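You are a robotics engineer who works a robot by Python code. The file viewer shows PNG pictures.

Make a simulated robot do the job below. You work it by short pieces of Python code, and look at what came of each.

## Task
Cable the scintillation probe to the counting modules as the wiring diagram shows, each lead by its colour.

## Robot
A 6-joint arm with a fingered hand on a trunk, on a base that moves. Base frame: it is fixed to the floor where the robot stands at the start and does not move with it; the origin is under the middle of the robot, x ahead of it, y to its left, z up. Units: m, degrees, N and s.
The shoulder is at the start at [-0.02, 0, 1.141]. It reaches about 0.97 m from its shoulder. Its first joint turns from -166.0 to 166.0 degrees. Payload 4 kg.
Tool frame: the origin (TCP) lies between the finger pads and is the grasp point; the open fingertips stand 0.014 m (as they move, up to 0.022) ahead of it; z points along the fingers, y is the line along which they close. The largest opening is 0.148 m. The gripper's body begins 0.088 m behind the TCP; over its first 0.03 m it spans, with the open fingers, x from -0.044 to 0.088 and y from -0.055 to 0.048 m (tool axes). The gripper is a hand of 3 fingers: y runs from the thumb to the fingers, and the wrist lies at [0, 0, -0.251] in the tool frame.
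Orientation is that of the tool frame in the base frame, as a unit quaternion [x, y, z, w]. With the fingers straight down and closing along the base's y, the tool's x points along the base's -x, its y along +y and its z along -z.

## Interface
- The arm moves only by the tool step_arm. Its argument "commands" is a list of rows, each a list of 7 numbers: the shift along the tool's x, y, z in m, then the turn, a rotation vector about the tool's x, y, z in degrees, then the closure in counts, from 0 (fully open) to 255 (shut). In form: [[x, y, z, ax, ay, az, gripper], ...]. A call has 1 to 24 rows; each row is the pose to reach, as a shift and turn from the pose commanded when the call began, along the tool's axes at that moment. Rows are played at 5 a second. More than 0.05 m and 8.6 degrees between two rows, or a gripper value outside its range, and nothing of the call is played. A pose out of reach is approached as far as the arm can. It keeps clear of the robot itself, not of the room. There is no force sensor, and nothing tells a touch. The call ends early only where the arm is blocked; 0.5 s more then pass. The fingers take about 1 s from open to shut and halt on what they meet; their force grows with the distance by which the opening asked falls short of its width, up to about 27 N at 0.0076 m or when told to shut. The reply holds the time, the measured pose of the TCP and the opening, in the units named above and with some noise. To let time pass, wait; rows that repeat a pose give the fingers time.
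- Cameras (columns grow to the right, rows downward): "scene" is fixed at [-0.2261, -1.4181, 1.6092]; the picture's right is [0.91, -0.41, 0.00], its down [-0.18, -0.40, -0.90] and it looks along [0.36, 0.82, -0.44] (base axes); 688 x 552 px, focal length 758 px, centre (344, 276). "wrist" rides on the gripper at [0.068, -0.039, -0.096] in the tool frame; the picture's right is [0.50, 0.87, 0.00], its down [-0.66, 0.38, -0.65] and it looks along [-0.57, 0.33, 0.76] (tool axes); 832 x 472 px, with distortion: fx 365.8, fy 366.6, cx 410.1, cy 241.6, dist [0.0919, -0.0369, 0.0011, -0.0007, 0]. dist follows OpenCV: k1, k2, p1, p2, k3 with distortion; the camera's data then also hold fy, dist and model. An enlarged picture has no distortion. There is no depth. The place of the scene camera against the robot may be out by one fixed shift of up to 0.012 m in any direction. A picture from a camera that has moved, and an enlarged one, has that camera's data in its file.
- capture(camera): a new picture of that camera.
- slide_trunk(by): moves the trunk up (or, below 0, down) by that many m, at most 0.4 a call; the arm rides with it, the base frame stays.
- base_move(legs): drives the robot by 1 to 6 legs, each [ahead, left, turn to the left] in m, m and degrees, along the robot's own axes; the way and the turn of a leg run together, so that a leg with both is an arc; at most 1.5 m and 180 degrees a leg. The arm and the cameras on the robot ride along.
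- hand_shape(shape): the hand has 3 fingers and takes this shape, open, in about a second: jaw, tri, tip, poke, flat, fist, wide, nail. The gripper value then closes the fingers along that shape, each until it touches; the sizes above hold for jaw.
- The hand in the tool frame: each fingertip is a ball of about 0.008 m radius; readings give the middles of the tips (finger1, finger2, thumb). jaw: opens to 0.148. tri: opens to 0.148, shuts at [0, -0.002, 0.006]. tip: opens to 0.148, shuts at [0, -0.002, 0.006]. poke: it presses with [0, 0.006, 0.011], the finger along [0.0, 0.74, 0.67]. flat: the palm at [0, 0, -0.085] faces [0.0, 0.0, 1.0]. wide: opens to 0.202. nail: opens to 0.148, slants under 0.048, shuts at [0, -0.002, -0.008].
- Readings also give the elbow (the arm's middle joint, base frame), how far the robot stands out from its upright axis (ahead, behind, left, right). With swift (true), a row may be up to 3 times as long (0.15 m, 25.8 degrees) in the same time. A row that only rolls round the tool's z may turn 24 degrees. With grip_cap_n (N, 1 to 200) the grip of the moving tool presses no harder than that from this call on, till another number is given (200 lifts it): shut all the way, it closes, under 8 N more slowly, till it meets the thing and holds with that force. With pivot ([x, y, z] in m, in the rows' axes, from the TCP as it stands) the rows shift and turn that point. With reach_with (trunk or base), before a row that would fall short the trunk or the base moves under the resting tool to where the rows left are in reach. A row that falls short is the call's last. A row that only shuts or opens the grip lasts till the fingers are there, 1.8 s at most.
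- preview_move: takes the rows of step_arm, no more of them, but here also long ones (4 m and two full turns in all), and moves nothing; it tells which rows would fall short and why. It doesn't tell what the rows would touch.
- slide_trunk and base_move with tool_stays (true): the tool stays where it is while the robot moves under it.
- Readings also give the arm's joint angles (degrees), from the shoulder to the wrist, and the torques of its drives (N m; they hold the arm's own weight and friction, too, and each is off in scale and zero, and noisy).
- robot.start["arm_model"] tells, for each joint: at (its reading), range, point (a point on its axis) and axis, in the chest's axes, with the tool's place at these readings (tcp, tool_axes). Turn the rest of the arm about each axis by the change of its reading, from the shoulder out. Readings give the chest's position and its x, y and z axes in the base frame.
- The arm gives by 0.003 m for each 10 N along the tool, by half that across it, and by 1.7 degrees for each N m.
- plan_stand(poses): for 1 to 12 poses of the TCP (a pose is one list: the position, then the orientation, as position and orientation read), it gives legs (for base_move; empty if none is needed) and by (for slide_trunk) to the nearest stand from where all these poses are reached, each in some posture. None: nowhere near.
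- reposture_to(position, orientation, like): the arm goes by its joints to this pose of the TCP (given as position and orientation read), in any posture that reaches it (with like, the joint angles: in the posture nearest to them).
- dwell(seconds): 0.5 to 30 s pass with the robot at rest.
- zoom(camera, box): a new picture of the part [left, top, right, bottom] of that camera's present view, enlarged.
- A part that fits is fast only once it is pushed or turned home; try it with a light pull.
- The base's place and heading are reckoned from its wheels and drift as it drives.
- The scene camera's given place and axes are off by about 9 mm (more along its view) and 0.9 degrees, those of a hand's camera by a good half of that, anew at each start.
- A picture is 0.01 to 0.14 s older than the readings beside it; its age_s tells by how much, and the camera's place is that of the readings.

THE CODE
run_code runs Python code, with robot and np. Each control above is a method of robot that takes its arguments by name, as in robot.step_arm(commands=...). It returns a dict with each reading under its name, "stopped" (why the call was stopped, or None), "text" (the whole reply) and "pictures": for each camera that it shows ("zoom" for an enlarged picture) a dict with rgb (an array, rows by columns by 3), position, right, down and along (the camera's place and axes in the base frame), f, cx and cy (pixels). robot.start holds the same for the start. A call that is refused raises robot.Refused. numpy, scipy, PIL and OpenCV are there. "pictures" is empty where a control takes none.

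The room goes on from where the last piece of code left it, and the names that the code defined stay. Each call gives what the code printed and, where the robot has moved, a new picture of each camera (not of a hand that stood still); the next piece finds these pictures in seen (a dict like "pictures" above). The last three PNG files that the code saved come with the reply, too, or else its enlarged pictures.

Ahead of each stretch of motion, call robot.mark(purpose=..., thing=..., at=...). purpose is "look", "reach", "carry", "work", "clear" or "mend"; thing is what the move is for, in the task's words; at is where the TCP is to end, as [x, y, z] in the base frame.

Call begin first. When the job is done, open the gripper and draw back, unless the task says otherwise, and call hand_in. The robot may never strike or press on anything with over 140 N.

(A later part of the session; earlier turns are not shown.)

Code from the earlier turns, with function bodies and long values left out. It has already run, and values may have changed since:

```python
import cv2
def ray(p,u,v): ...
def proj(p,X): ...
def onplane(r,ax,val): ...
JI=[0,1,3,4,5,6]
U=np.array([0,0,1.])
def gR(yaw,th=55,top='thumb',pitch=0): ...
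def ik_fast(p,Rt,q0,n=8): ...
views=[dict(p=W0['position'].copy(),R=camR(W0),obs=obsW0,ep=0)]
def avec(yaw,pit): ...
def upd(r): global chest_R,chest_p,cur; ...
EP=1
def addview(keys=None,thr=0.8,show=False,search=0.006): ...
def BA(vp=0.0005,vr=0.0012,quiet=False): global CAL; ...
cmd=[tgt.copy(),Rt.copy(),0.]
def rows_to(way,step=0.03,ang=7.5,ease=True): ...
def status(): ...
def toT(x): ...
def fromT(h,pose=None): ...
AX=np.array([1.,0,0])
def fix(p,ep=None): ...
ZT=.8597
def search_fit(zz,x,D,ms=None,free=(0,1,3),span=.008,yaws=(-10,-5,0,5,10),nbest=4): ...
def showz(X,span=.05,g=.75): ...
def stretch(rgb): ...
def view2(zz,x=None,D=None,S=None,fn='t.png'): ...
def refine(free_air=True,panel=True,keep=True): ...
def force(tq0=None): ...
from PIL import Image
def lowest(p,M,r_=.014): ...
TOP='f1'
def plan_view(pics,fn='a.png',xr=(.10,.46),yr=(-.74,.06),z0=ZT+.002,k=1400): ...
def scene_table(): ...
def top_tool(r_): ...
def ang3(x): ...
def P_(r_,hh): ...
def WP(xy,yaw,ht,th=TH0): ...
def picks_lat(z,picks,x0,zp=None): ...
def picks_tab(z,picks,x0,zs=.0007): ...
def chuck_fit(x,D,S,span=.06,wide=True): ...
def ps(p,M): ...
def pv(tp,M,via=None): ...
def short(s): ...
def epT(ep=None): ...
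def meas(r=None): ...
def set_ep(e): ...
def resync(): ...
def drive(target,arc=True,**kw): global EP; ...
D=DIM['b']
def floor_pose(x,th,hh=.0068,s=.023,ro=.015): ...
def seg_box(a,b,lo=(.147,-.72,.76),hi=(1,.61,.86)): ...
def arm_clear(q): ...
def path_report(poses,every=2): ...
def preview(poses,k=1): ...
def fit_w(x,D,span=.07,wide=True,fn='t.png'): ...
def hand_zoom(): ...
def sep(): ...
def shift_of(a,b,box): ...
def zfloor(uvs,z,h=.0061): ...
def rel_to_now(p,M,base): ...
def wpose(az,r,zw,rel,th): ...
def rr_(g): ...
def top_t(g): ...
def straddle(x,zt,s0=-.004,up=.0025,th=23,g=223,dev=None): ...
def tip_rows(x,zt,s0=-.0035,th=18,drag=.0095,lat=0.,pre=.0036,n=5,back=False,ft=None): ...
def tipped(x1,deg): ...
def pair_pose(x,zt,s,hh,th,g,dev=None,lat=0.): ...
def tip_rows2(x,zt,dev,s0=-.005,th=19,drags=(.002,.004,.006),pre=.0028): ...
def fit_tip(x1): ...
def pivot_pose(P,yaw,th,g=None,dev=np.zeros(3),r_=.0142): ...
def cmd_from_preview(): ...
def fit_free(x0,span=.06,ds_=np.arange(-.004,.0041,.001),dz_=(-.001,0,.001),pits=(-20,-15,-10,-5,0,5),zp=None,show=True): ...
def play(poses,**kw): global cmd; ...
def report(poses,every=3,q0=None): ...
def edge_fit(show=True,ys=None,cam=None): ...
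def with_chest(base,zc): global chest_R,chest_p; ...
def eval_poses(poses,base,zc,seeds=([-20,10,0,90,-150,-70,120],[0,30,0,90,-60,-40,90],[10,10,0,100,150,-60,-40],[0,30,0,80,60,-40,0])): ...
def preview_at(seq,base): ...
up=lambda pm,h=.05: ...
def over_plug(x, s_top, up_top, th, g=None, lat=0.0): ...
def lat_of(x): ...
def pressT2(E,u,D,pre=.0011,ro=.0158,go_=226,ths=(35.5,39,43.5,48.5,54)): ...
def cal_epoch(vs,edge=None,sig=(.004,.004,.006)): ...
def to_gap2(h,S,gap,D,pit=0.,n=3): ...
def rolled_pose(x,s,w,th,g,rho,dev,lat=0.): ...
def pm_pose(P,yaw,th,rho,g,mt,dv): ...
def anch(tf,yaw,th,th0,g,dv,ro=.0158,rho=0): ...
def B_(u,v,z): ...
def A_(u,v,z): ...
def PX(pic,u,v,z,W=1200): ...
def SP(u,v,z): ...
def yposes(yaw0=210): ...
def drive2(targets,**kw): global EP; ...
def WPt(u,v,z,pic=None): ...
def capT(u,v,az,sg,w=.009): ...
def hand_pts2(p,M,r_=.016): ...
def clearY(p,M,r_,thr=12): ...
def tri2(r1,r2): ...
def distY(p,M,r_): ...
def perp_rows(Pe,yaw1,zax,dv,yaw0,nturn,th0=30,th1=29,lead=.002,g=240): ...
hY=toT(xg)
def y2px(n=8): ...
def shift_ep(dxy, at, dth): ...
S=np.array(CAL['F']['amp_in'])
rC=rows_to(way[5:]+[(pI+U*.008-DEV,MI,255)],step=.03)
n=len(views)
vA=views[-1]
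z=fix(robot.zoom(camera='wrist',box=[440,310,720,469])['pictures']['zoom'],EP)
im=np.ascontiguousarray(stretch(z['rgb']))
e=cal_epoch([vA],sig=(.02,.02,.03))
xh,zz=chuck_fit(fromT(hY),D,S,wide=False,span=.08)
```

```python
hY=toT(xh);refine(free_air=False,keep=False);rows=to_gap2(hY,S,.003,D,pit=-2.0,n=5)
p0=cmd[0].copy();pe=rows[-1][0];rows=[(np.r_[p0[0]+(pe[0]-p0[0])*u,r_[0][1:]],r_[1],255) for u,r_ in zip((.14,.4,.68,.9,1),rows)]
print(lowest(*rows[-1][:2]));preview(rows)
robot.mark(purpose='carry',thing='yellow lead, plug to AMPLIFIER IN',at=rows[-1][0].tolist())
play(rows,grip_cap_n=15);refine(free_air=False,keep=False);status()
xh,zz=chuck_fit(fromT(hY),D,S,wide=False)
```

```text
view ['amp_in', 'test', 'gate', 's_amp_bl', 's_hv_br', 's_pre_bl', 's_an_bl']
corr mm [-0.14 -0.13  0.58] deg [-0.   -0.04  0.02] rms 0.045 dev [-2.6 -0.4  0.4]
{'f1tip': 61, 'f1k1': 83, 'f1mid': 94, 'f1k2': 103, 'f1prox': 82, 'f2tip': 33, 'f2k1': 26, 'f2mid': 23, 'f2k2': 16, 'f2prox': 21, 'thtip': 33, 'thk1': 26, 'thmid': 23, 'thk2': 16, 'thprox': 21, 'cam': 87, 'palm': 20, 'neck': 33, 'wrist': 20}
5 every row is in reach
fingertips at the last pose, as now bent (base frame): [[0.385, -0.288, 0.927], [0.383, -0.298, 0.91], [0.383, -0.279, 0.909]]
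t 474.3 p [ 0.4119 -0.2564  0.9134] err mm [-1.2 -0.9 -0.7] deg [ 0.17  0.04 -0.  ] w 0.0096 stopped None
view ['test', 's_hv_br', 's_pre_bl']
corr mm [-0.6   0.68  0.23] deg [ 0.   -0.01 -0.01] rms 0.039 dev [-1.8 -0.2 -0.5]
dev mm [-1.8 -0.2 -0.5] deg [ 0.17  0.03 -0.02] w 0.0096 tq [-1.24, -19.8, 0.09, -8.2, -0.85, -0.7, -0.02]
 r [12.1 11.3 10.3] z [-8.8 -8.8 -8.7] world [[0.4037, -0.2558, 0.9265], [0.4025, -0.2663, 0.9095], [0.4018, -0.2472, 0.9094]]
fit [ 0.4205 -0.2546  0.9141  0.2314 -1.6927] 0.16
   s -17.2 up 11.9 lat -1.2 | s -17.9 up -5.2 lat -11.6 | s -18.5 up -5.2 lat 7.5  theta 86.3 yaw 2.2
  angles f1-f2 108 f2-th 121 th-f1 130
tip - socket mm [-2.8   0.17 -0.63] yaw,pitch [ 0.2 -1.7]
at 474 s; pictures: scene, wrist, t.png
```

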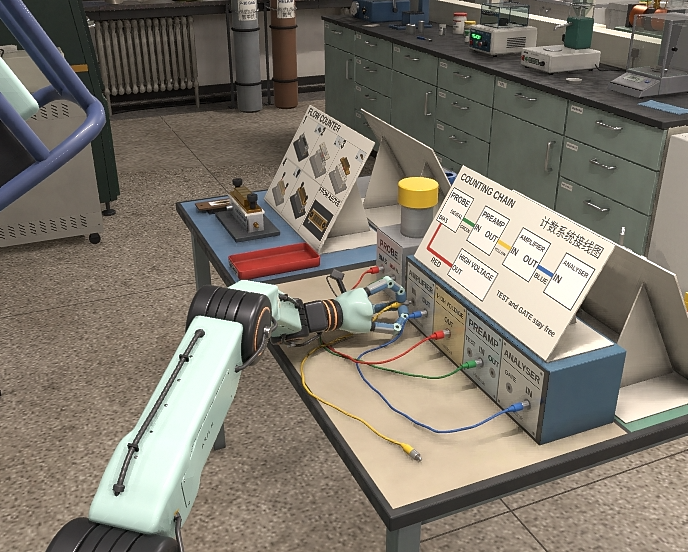

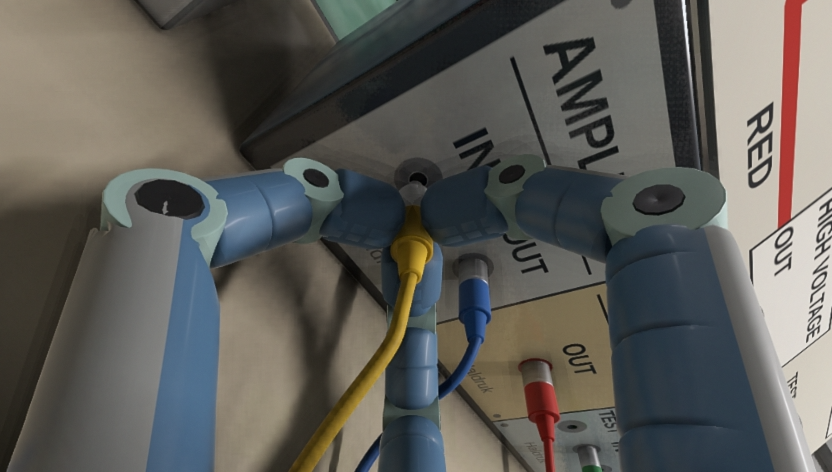

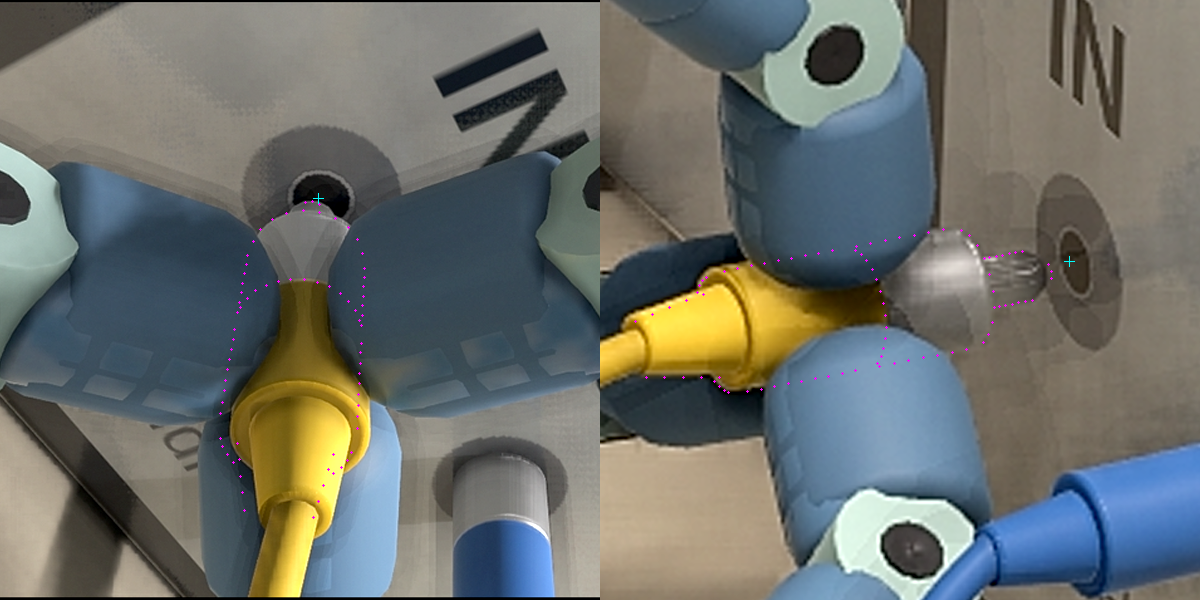

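```python
xh,zz=chuck_fit(xh+[-.0005,0,0,0,-1],D,S,wide=True)
print('hole seen at',onplane(ray(zz[0],321,198),0,S[0])-S,onplane(ray(zz[1],474,262),0,S[0])-S)
```

```text
fit [ 0.4201 -0.2544  0.9142  1.6273 -3.5473] 0.186
   s -17.2 up 11.2 lat -1.0 | s -17.6 up -5.8 lat -11.4 | s -17.8 up -5.9 lat 7.7  theta 88.1 yaw 0.8
  angles f1-f2 112 f2-th 116 th-f1 132
tip - socket mm [-3.22  0.61 -0.8 ] yaw,pitch [ 1.6 -3.5]
hole seen at [ 0.     -0.0008  0.0001] [ 0.      0.0011 -0.0005]
at 474 s; pictures: t.png
```

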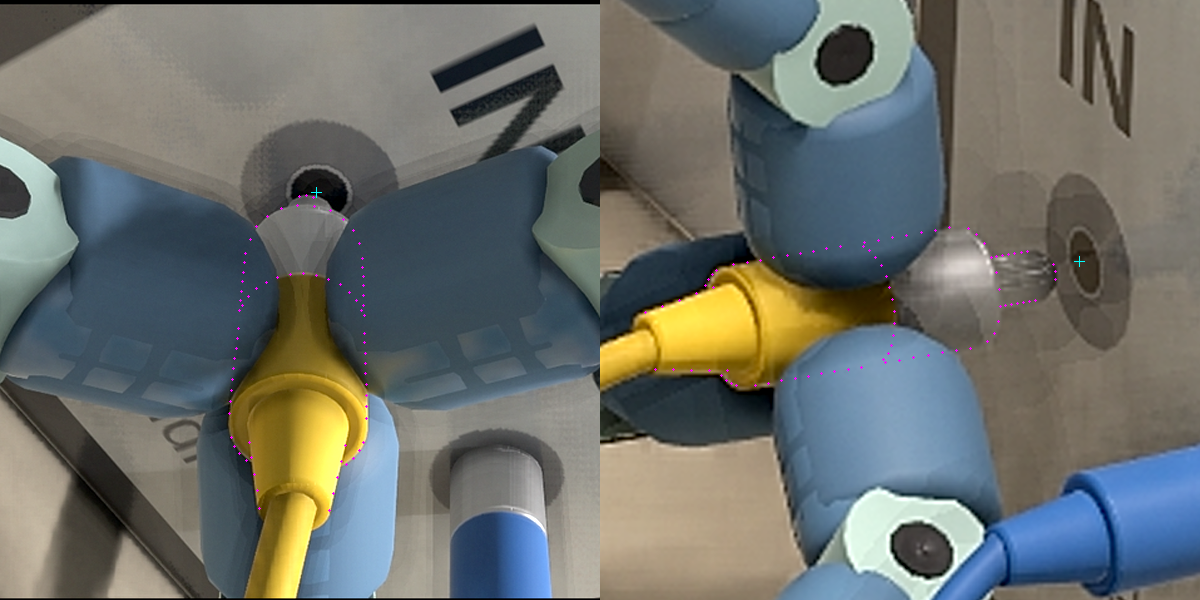

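```python
hY=toT(xh);tq0=np.array(cur['joint torques'])
p1,M1,_=to_gap2(hY,S+[0,-.0002,.0002],.0015,D,pit=-2.6,n=1)[0];print(np.round((p1-cmd[0])*1e3,1),lowest(p1,M1)['wrist'])
rows=[(p1,M1,255),(p1+AX*.004,M1,255),(p1+AX*.0075,M1,255)]
robot.mark(purpose='work',thing='yellow lead, plug into AMPLIFIER IN',at=(p1+AX*.018).tolist())
play(rows,grip_cap_n=15);refine(free_air=False,keep=False);status();force(tq0)
xh,zz=chuck_fit(fromT(hY),D,S,wide=True)
```

```text
[ 1.7 -0.3  0.7] 17
t 475.4 p [ 0.417  -0.2556  0.9144] err mm [-5.3  0.2 -0.3] deg [-0.32  0.05  0.18] w 0.0094 stopped None
view ['test', 's_hv_br', 's_pre_bl']
corr mm [ 0.6   0.65 -0.09] deg [ 0.01 -0.02  0.01] rms 0.035 dev [-4.7  0.9 -0.4]
dev mm [-4.7  0.9 -0.4] deg [-0.31  0.03  0.19] w 0.0094 tq [0.97, -20.36, 0.27, -9.19, -1.04, -0.59, 0.01]
 r [12.1 11.3 11.1] z [ -8.8  -8.8 -10. ] world [[0.4098, -0.2547, 0.9271], [0.4086, -0.2653, 0.9102], [0.407, -0.2458, 0.9092]]
force on world N [5.4 0.8 0.2]
fit [ 0.427  -0.2547  0.9148 -0.4754 -3.1401] 0.195
   s -17.9 up 11.4 lat -0.3 | s -18.0 up -5.7 lat -10.7 | s -19.7 up -6.6 lat 8.8  theta 88.7 yaw 1.5
  angles f1-f2 117 f2-th 115 th-f1 128
tip - socket mm [ 3.68 -0.06 -0.14] yaw,pitch [-0.5 -3.1]
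at 475 s; pictures: scene, wrist, t.png
```

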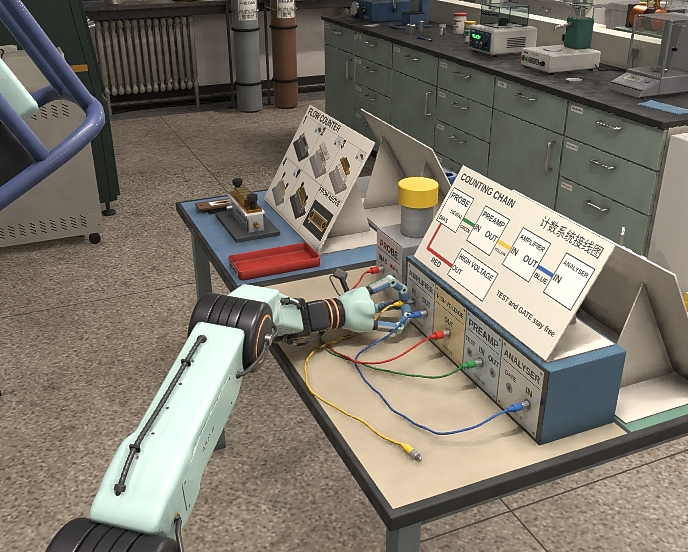

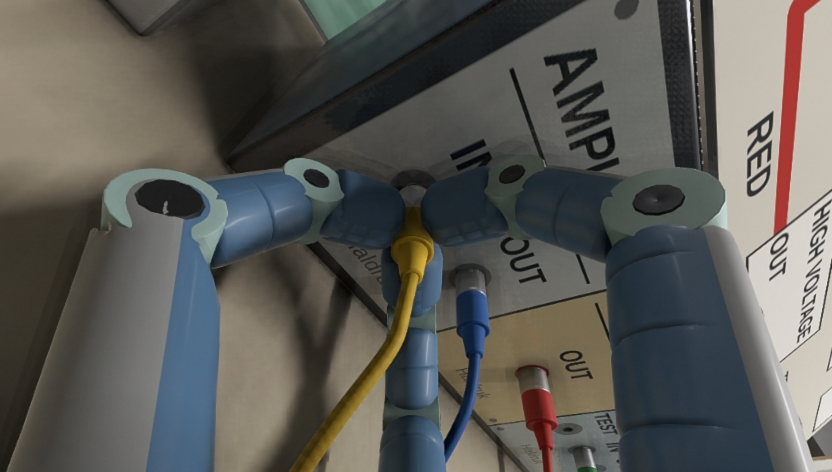

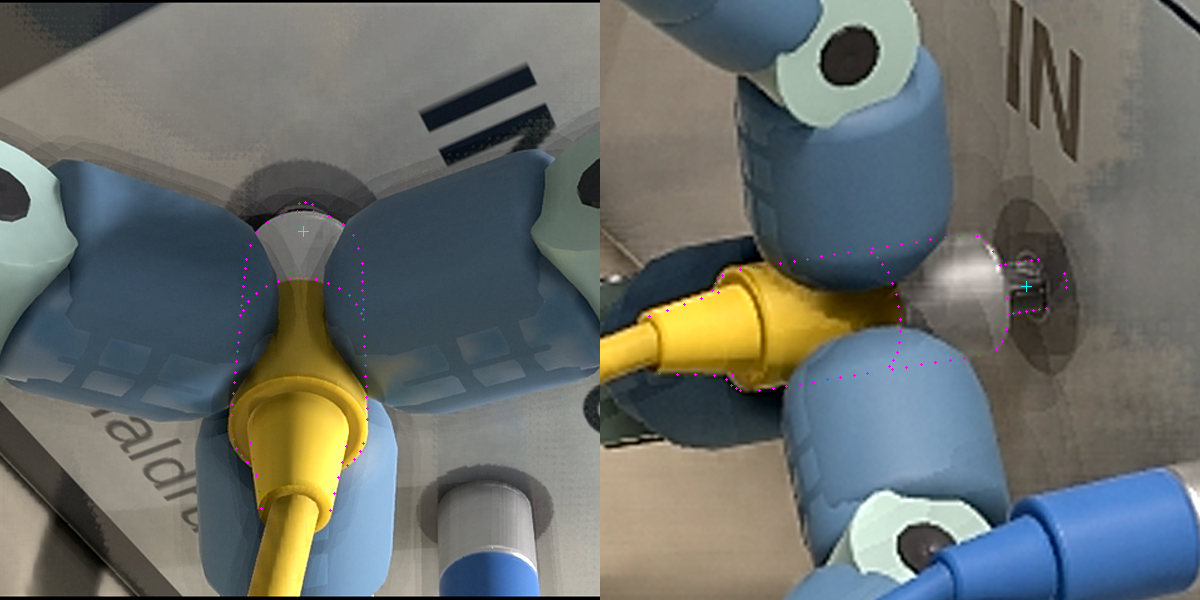

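```python
hY=toT(xh);p0,M0,_=cmd;c=np.array([0,0,-.0005])
rows=[(p0+c*u+AX*.0105*u,M0,255) for u in(.3,.65,1)]
play(rows,grip_cap_n=15);refine(free_air=False,keep=False);status();force(tq0)
xh,zz=chuck_fit(fromT(hY),D,S,wide=True)
```

```text
t 476.3 p [ 0.4237 -0.255   0.913 ] err mm [-9.   0.8 -1.3] deg [-0.21  0.11  0.12] w 0.0098 stopped None
view ['test', 's_hv_br', 's_pre_bl']
corr mm [0.44 0.6  0.98] deg [-0.   -0.03  0.  ] rms 0.048 dev [-8.5  1.4 -0.2]
dev mm [-8.5  1.4 -0.2] deg [-0.21  0.08  0.13] w 0.0098 tq [6.34, -21.34, 0.15, -10.81, -1.25, -0.55, 0.03]
 r [13.1 11.3 11.1] z [-10.5  -8.8 -10. ] world [[0.4148, -0.2537, 0.9279], [0.4152, -0.2647, 0.9099], [0.4136, -0.2452, 0.9089]]
force on world N [16.6  1.2  0.2]
fit [ 0.4331 -0.2543  0.9147  0.7991 -1.4254] 0.187
   s -18.7 up 12.8 lat 0.7 | s -17.9 up -5.3 lat -10.2 | s -19.2 up -6.2 lat 9.4  theta 86.9 yaw 0.1
  angles f1-f2 121 f2-th 119 th-f1 120
tip - socket mm [9.81 0.55 0.02] yaw,pitch [ 0.8 -1.4]
at 476 s; pictures: scene, wrist, t.png
```

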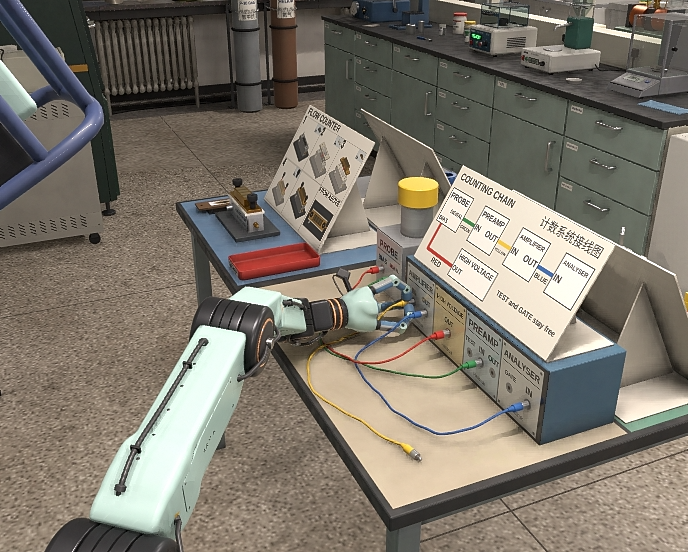

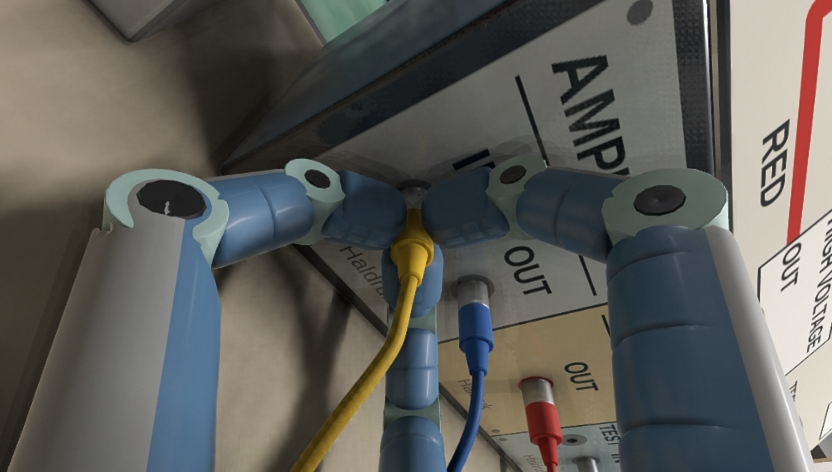

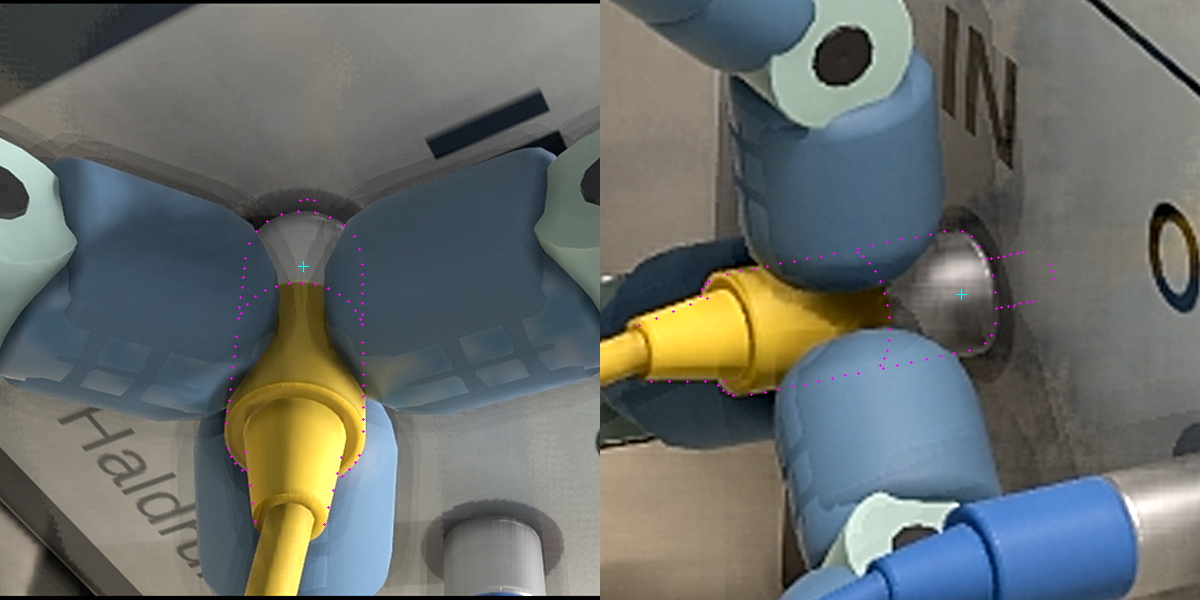

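```python
hY=toT(xh);p0,M0,_=cmd
rows=[(p0-AX*.0045,M0,255),(p0-AX*.009,M0,255)]
play(rows,grip_cap_n=15);refine(free_air=False,keep=False);status();force(tq0)
xh,zz=chuck_fit(fromT(hY),D,S,wide=False)
x0=np.array([.238,-.624,ZT+D['R'],-65,0]);z2=showz(x0[:3]-avec(-65,0)*.012,.09)[1:]
xZ=search_fit(z2,x0,D,None,(0,1,3),span=.008,yaws=(-15,-10,-5,0,5,10,15));view2(z2,xZ,D,fn='a.png')
```

```text
t 477.2 p [ 0.4222 -0.2558  0.9142] err mm [-1.6  0.1 -0.1] deg [-0.21  0.05  0.09] w 0.0086 stopped None
view ['test', 's_hv_br', 's_pre_bl']
corr mm [ 0.96  0.83 -0.18] deg [ 0.01 -0.02  0.01] rms 0.026 dev [-0.6  1.  -0.2]
dev mm [-0.6  1.  -0.2] deg [-0.2   0.03  0.1 ] w 0.0086 tq [-1.47, -20.19, 0.03, -8.2, -0.64, -1.07, 0.02]
 r [12.5 11.3 10.5] z [-8.5 -8.8 -8.8] world [[0.4157, -0.2548, 0.9272], [0.4142, -0.2652, 0.9098], [0.4138, -0.2462, 0.909]]
force on world N [-2.4 -1.6  0.6]
fit [ 0.4331 -0.2552  0.9145 -1.3063 -2.441 ] 0.178
   s -17.9 up 12.0 lat -0.1 | s -18.4 up -5.6 lat -10.4 | s -19.2 up -6.2 lat 8.6  theta 88.0 yaw 2.2
  angles f1-f2 117 f2-th 116 th-f1 127
tip - socket mm [ 9.74 -0.69 -0.3 ] yaw,pitch [-1.3 -2.4]
fit [  0.2405  -0.6255   0.8658 -78.0153   0.    ] score 0.301
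at 477 s; pictures: scene, wrist, t.png, a.png
```

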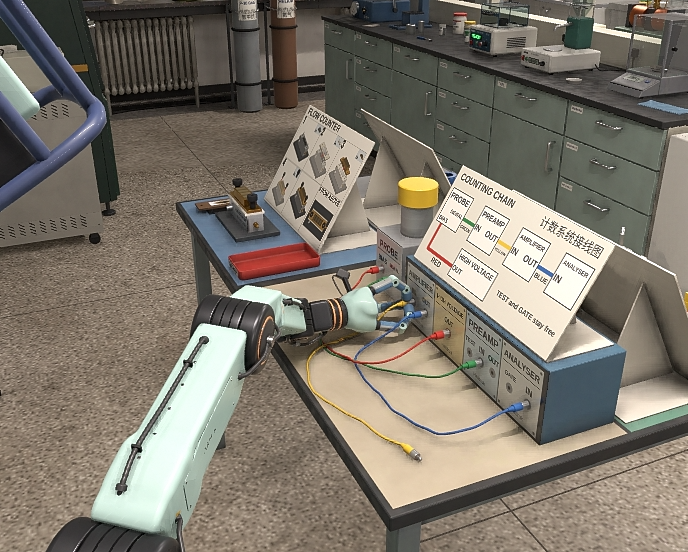

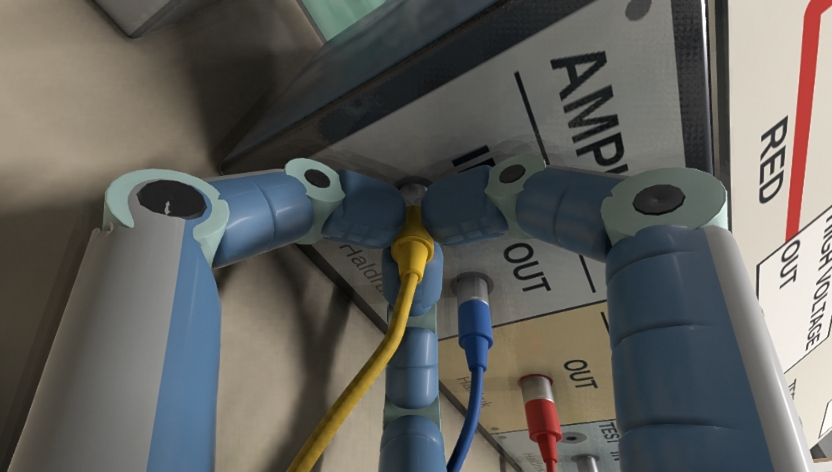

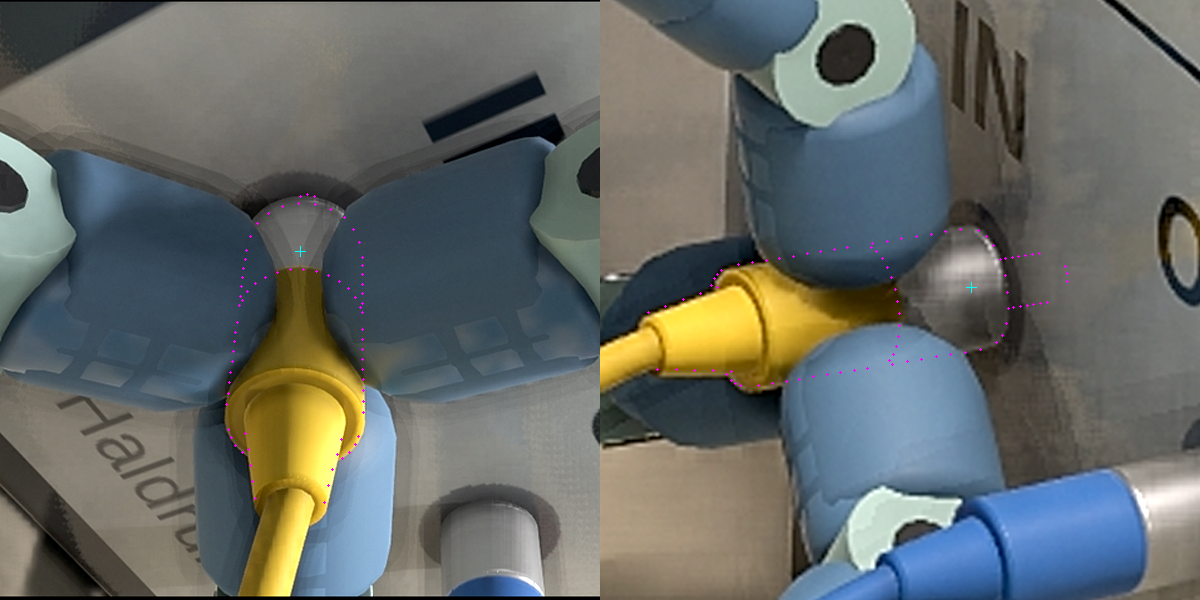

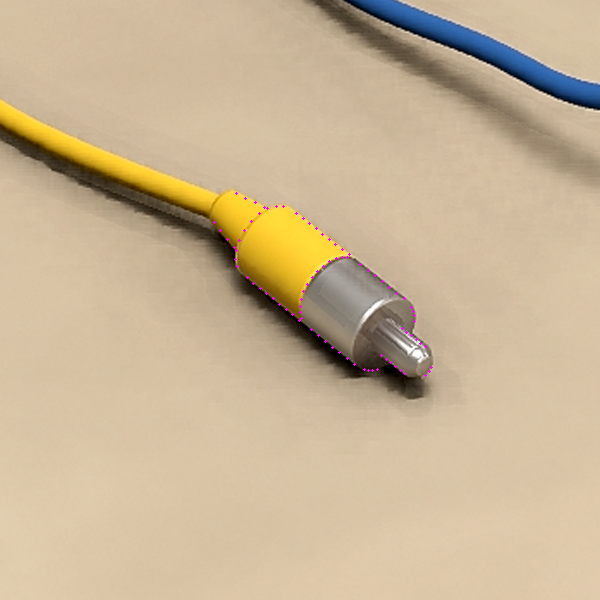

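```python
p0,M0,_=cmd;p0=p0+AX*.0006
rows=[(p0,M0,228),(p0,M0,211),(p0+[-.008,0,.001],M0,211),(p0+[-.024,.002,.004],M0,211),(p0+[-.044,.004,.010],M0,211),(p0+[-.064,.005,.022],M0,211),(p0+[-.082,.003,.042],M0,211)]
robot.mark(purpose='clear',thing='yellow lead',at=rows[-1][0].tolist())
play(rows,grip_cap_n=15);status()
zz=showz(S-AX*.04+[0,-.025,0],.2);view2(zz,np.r_[S,0,0],D,S)
```

```text
t 479.7 p [ 0.3403 -0.2515  0.9563] err mm [-2.   1.3  0. ] deg [-0.29 -0.02  0.34] w 0.0255 stopped None
dev mm [-2.   1.3  0. ] deg [-0.29 -0.02  0.34] w 0.0255 tq [-1.81, -17.97, -0.04, -8.12, -0.65, -0.87, -0.07]
 r [20.5 20.5 21.2] z [-8.1 -8.2 -7.8] world [[0.3339, -0.2525, 0.9773], [0.3317, -0.2694, 0.9465], [0.3313, -0.2336, 0.9458]]
at 480 s; pictures: scene, wrist, t.png
```

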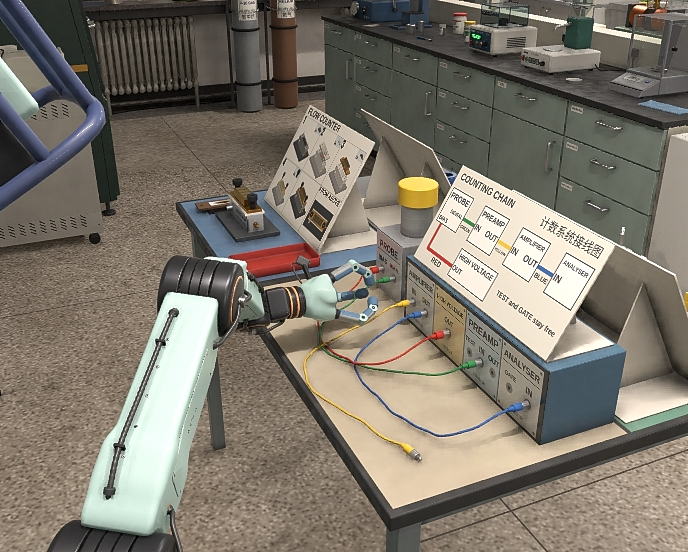

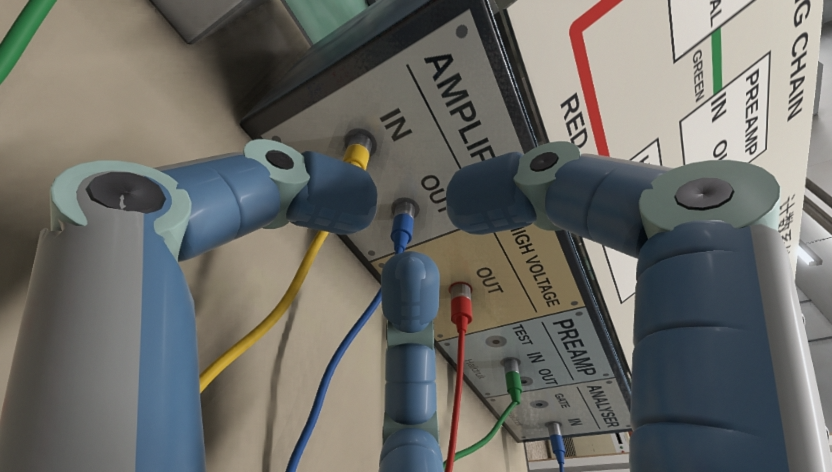

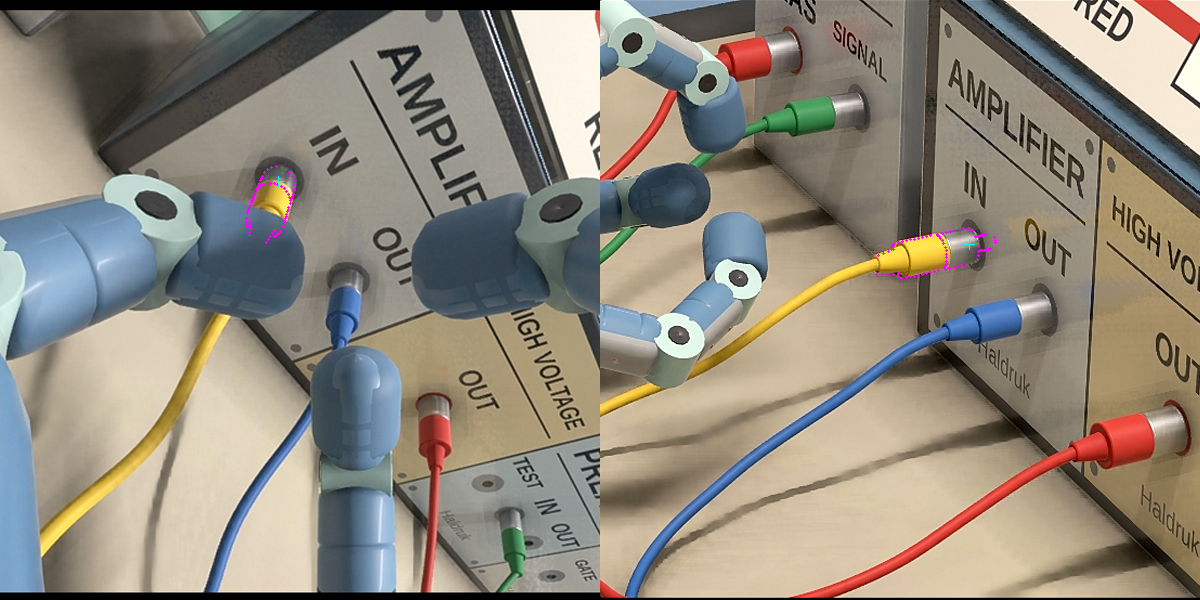

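```python
n=len(views);addview(keys=['s_amp_tl','s_amp_br','test','gate','s_hv_br','s_pre_bl','s_hv_tr','s_pre_tl','s_pre_tr','s_an_tl','s_an_tr','s_an_br'],search=.003);vB=views[-1];del views[n:]
set_ep(cal_epoch([vA,vB],sig=(.02,.02,.03)))
z2=showz(xZ[:3]-avec(xZ[3],0)*.012,.09)[1:];xZ=search_fit(z2,xZ,D,None,(0,1,3),span=.003,yaws=(-4,0,4))
DEV=np.array([-.0015,.0005,0]);Bp=np.r_[(xZ[:3]-avec(xZ[3],0)*.0225)[:2],ZT]
p,M,_=pivot_pose(Bp+U*.03,xZ[3]+1,30,r_=.0147,dev=DEV)
rows=rows_to([(np.array([.295,-.36,.98]),gR(-24,66,TOP),211),(p+[.005,.05,.045],gR(-68,36,TOP),213),(p,M,214)],step=.036,ang=7.8);print(len(rows));report(rows,2);preview(rows);print([min(lowest(*r_[:2]).values()) for r_ in rows])
```

```text
view ['test', 'gate', 's_amp_br', 's_amp_tl', 's_hv_br', 's_hv_tr', 's_pre_tl', 's_pre_bl', 's_pre_tr', 's_an_tl', 's_an_br', 's_an_tr']
e [ 5.08 12.53 49.43] c [ 0.    0.15  0.57 -0.22 -0.55 -0.21 -0.01 -0.14 -0.27  1.45  1.16  0.19] rms 0.69
fit [  0.2405  -0.6254   0.8658 -78.0242   0.    ] score 0.301
14
0 [ 0.332 -0.274  0.964] [-29.  49.  62.  77. -64.   1.] 0.0 {}
2 [ 0.311 -0.318  0.976] [-30.  44.  63.  92. -69.  -5.] 0.0 {}
4 [ 0.292 -0.369  0.98 ] [-29.  41.  63. 106. -76.  -9.] 0.0 {}
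6 [ 0.274 -0.428  0.973] [-26.  36.  67. 117. -79.  -6.] 0.0 {}
8 [ 0.258 -0.49   0.958] [-21.  32.  71. 128. -81.  -2.] 0.0 {}
10 [ 0.247 -0.546  0.939] [-15.  29.  75. 139. -80.  -0.] 0.0 {}
12 [ 0.241 -0.593  0.909] [ -8.  28.  80. 147. -76.   2.] 0.0 {}
13 [ 0.24  -0.614  0.886] [ -5.  28.  83. 149. -72.   3.] 0.0 {}
14 every row is in reach
fingertips at the last pose, as now bent (base frame): [[0.204, -0.652, 0.904], [0.182, -0.628, 0.888], [0.217, -0.622, 0.888]]
[68, 78, 87, 94, 98, 97, 94, 90, 83, 76, 68, 59, 41, 19]
at 480 s; pictures: scene, wrist, 2780_zoom.png, 2782_zoom.png, 2784_zoom.png
```

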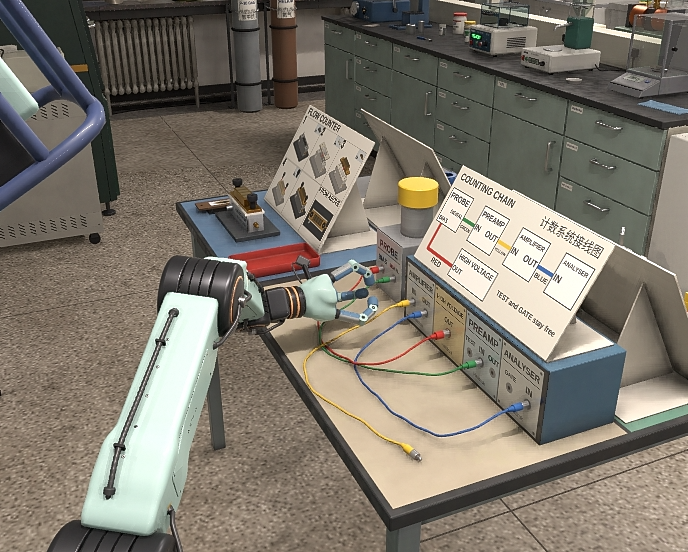

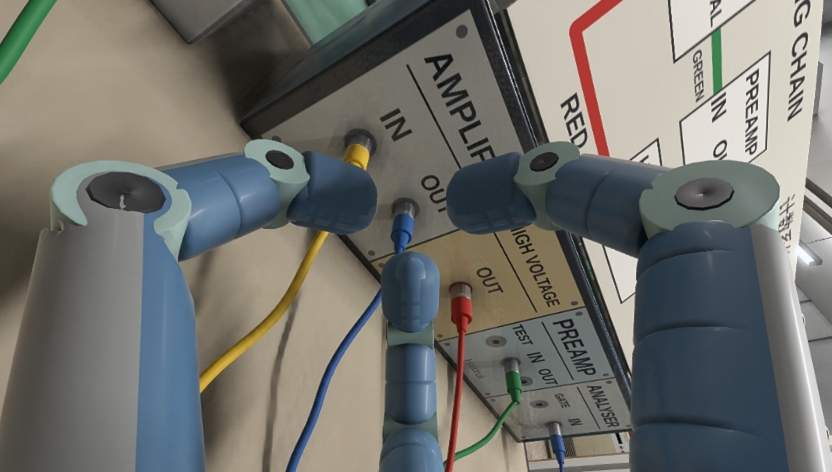

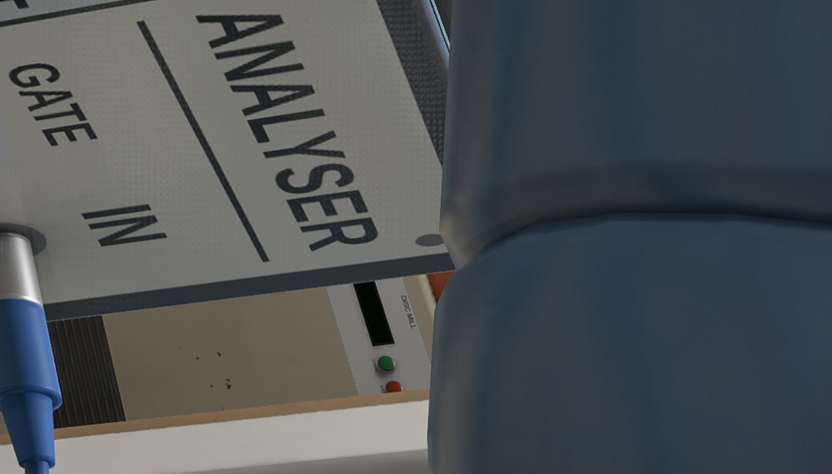

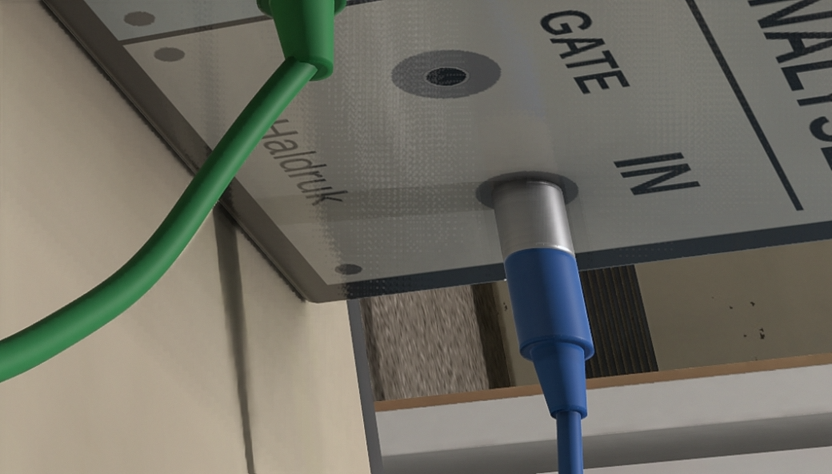

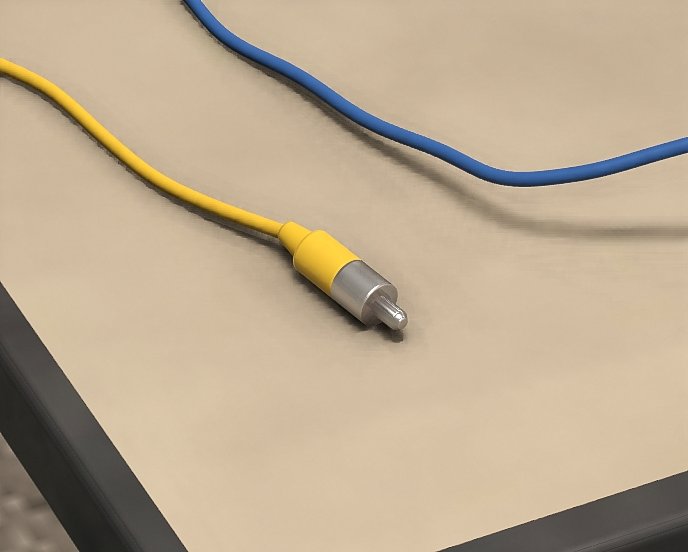

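```python
robot.mark(purpose='reach',thing='yellow lead, free plug',at=rows[-1][0].tolist())
play(rows,grip_cap_n=3.5);status()
xZw=fit_free(xZ,ds_=np.arange(-.003,.0031,.0015),dz_=(0,),pits=(0,),zp=ZT+D['R']);lat_of(xZw)
zz=showz(xZ[:3]-avec(xZ[3],0)*.012,.08);view2(zz,xZw,D)
```

```text
t 482.9 p [ 0.2382 -0.6137  0.8866] err mm [-1.5  0.6  0.6] deg [-0.    0.29  0.02] w 0.0235 stopped None
dev mm [-1.5  0.6  0.6] deg [-0.    0.29  0.02] w 0.0235 tq [-0.07, -14.44, 0.07, -7.54, -0.4, -0.44, -0.11]
 r [20.2 20.3 19.7] z [-7.9 -8.6 -7.9] world [[0.2409, -0.627, 0.9035], [0.2182, -0.605, 0.8891], [0.2518, -0.5975, 0.8883]]
0.246 [  0.2407  -0.6251   0.8652 -76.8475   0.1849]
0.246 [  0.2407  -0.6251   0.8653 -76.8255   0.1879]
0.246 [  0.2407  -0.6251   0.8652 -76.8359   0.1606]
   s 2.0 up 38.2 lat -0.2 | s -24.7 up 23.9 lat -17.3 | s -24.3 up 23.1 lat 17.1  theta 29.8 yaw -0.2
  s 2.0 dist 38.2 up 38.2
  s -24.7 dist 29.6 up 23.9
  s -24.3 dist 28.8 up 23.1
lateral: top -0.2 pair mid -0.1
at 483 s; pictures: scene, wrist, t.png
```

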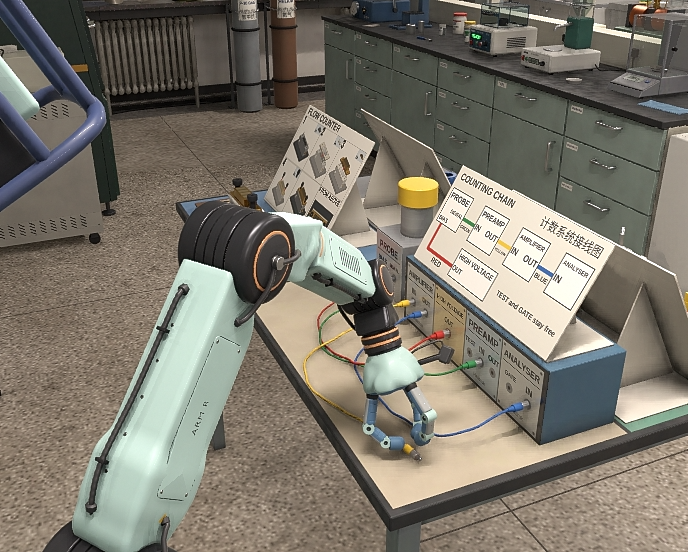

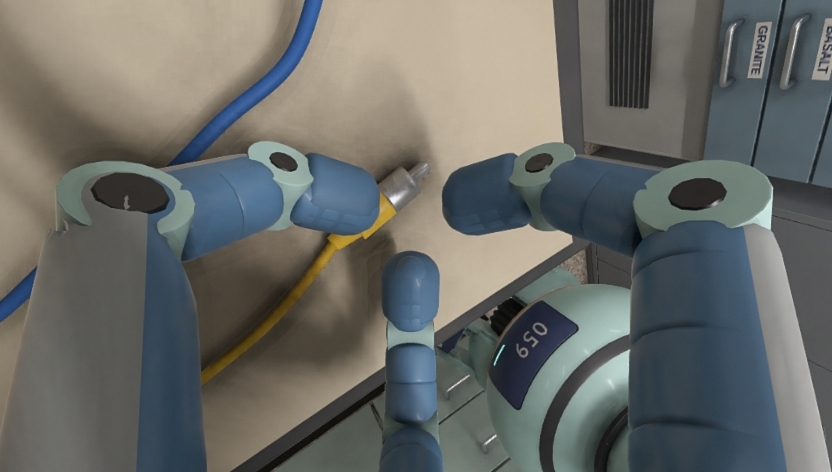

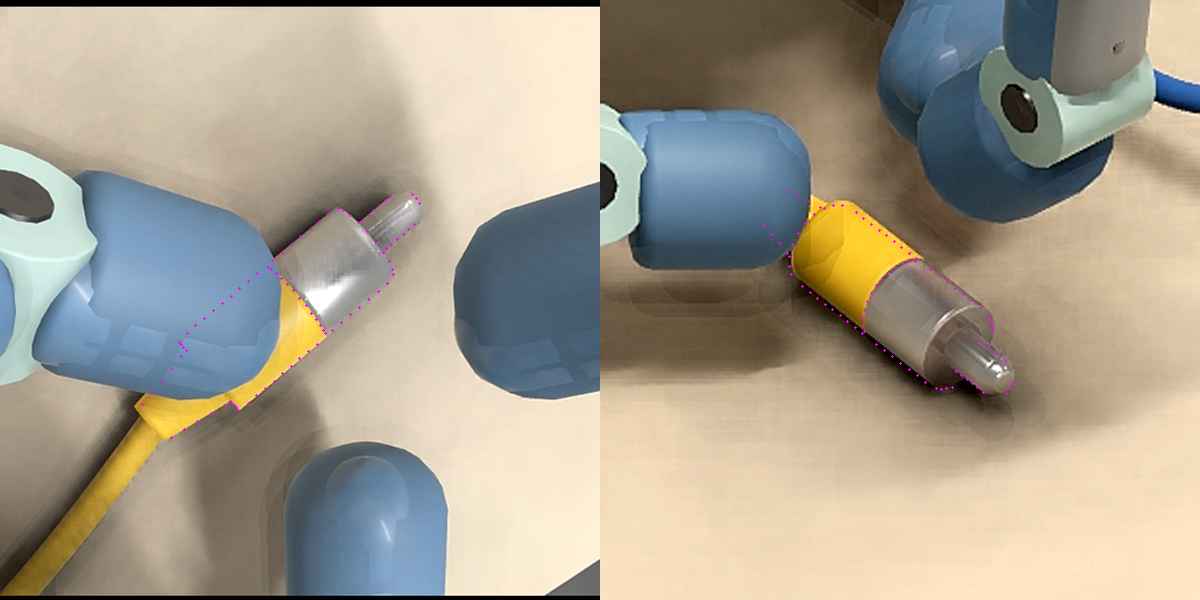

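```python
dv=meas()[0]-cmd[0];Bp=np.r_[(xZw[:3]-avec(xZw[3],0)*.0222)[:2],0];yw=-77.2
rows=[pivot_pose(Bp+U*z_,yw,29.5,g,dev=dv,r_=.0145) for z_,g in((.8815,220),(.875,220),(.8725,220),(.8714,240))]
robot.mark(purpose='reach',thing='yellow lead, free plug',at=rows[-1][0].tolist())
play(rows,grip_cap_n=3.5);status();print(sep())
xZ2=fit_free(xZw,ds_=np.arange(-.003,.0031,.0015),dz_=(0,),pits=(0,),zp=ZT+D['R']);lat_of(xZ2)
o=edge_fit()
```

```text
t 484.1 p [ 0.2353 -0.614   0.8661] err mm [-4.2  0.3 -0.9] deg [ 0.04 -0.09  0.26] w 0.0128 stopped None
dev mm [-4.2  0.3 -0.9] deg [ 0.04 -0.09  0.26] w 0.0128 tq [0.57, -14.01, -0.15, -6.86, -0.46, -0.29, -0.07]
 r [11.9 13.6 14.1] z [-8.9 -7.4 -7.6] world [[0.2369, -0.6198, 0.8798], [0.2216, -0.6073, 0.8692], [0.2448, -0.6014, 0.8692]]
23.86
0.233 [  0.2392  -0.6255   0.8646 -74.9895  -0.6802]
0.233 [  0.2393  -0.6255   0.8646 -75.0003  -0.6873]
0.233 [  0.2393  -0.6255   0.8646 -74.9746  -0.6867]
   s -6.3 up 15.1 lat 0.2 | s -22.1 up 5.0 lat -12.0 | s -21.8 up 3.6 lat 11.8  theta 30.2 yaw -2.0
  s -6.3 dist 15.1 up 15.1
  s -22.1 dist 13.0 up 4.3
  s -21.8 dist 12.3 up 4.3
lateral: top -0.8 pair mid -0.4
[[-0.694, -0.807], [-0.689, -0.818], [-0.684, -0.976], [-0.679, -0.821], [-0.674, -0.816], [-0.669, -0.978], [-0.664, -0.815], [-0.659, -0.813], [-0.654, -0.969], [-0.649, -0.814], [-0.644, -0.815], [-0.639, -0.98], [-0.634, -0.802], [-0.629, -0.826], [-0.624, -0.811], [-0.619, -0.975], [-0.614, -0.822], [-0.609, -0.822], [-0.604, -0.988], [-0.574, -0.811], [-0.569, -0.83], [-0.564, -0.831], [-0.559, -0.961], [-0.554, -0.823], [-0.549, -0.781]]
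at 484 s; pictures: scene, wrist, t.png
```

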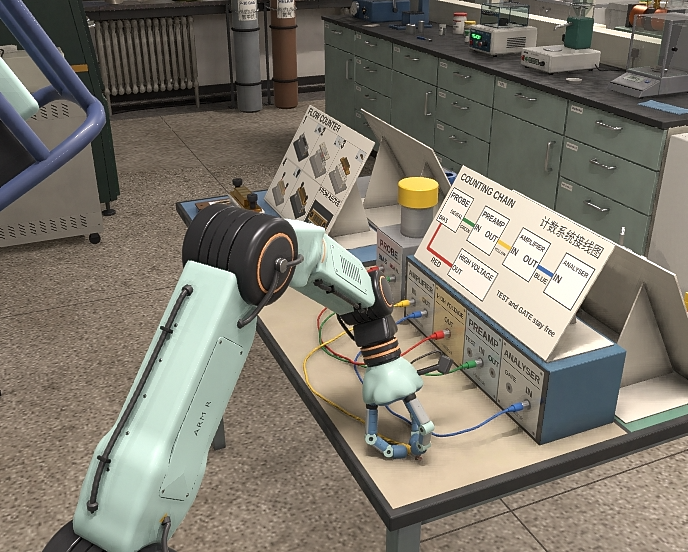

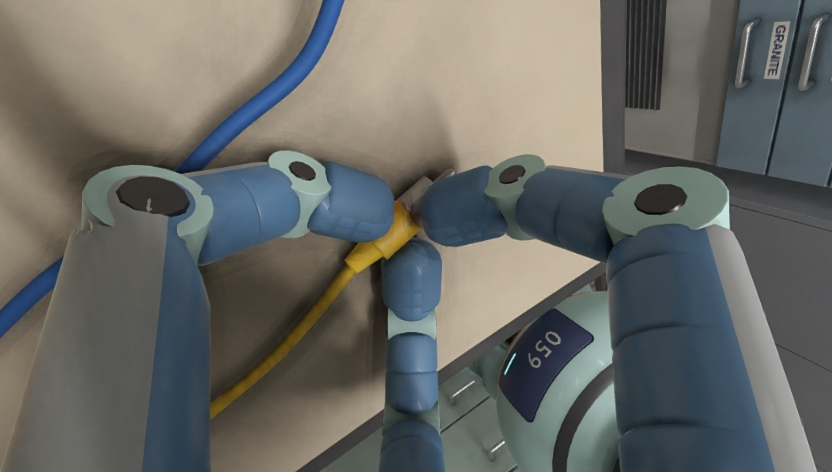

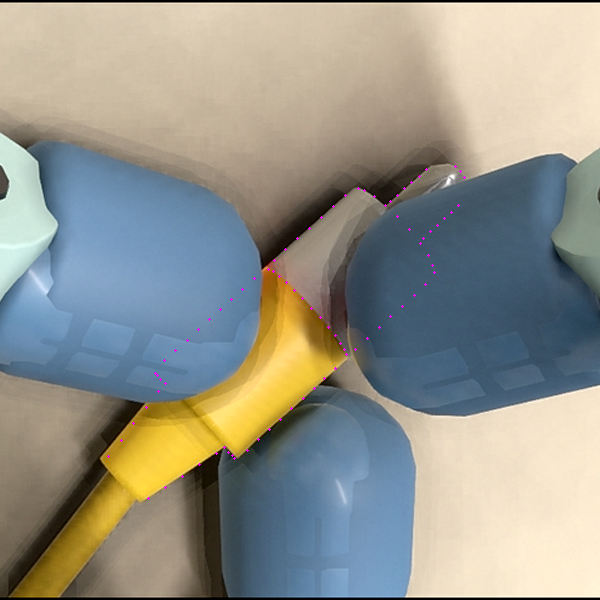

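```python
q0=np.array(cur['joint angles'])
for y in(-.59,-.56,-.53,-.50):
    o=[];q=q0.copy()
    for xx,yw,th in((.2,-45,29),(.168,-15,29),(.132,-2,29),(.133,-2,40),(.135,-2,52)):
        p,M,_=pivot_pose([xx,y,ZT+.012-(th-29)*.0005],yw,th);q,e=ik_fast(p,M,q,60);o.append((np.round(q[JI]).astype(int).tolist(),round(float(e),4)))
    print(y,*o[1:])
```

```text
-0.59 ([-9, 9, 120, 129, -31, -26], 0.0) ([-9, 3, 129, 123, -23, -31], 0.0) ([-13, 4, 135, 85, -28, 10], 0.0) ([-17, 9, 140, 63, -43, 36], 0.0)
-0.56 ([-12, 11, 116, 130, -34, -25], 0.0) ([-13, 5, 125, 124, -26, -29], 0.0) ([-17, 7, 132, 90, -31, 7], 0.0) ([-21, 11, 137, 69, -44, 32], 0.0)
-0.53 ([-15, 13, 113, 131, -37, -24], 0.0) ([-16, 8, 122, 125, -29, -28], 0.0) ([-20, 9, 128, 95, -33, 5], 0.0) ([-24, 13, 132, 74, -46, 29], 0.0)
-0.5 ([-18, 16, 108, 132, -40, -23], 0.0) ([-19, 11, 118, 127, -32, -28], 0.0) ([-23, 12, 123, 99, -35, 2], 0.0) ([-27, 16, 128, 78, -47, 25], 0.0)
at 484 s; pictures: none, as the robot has not moved
```

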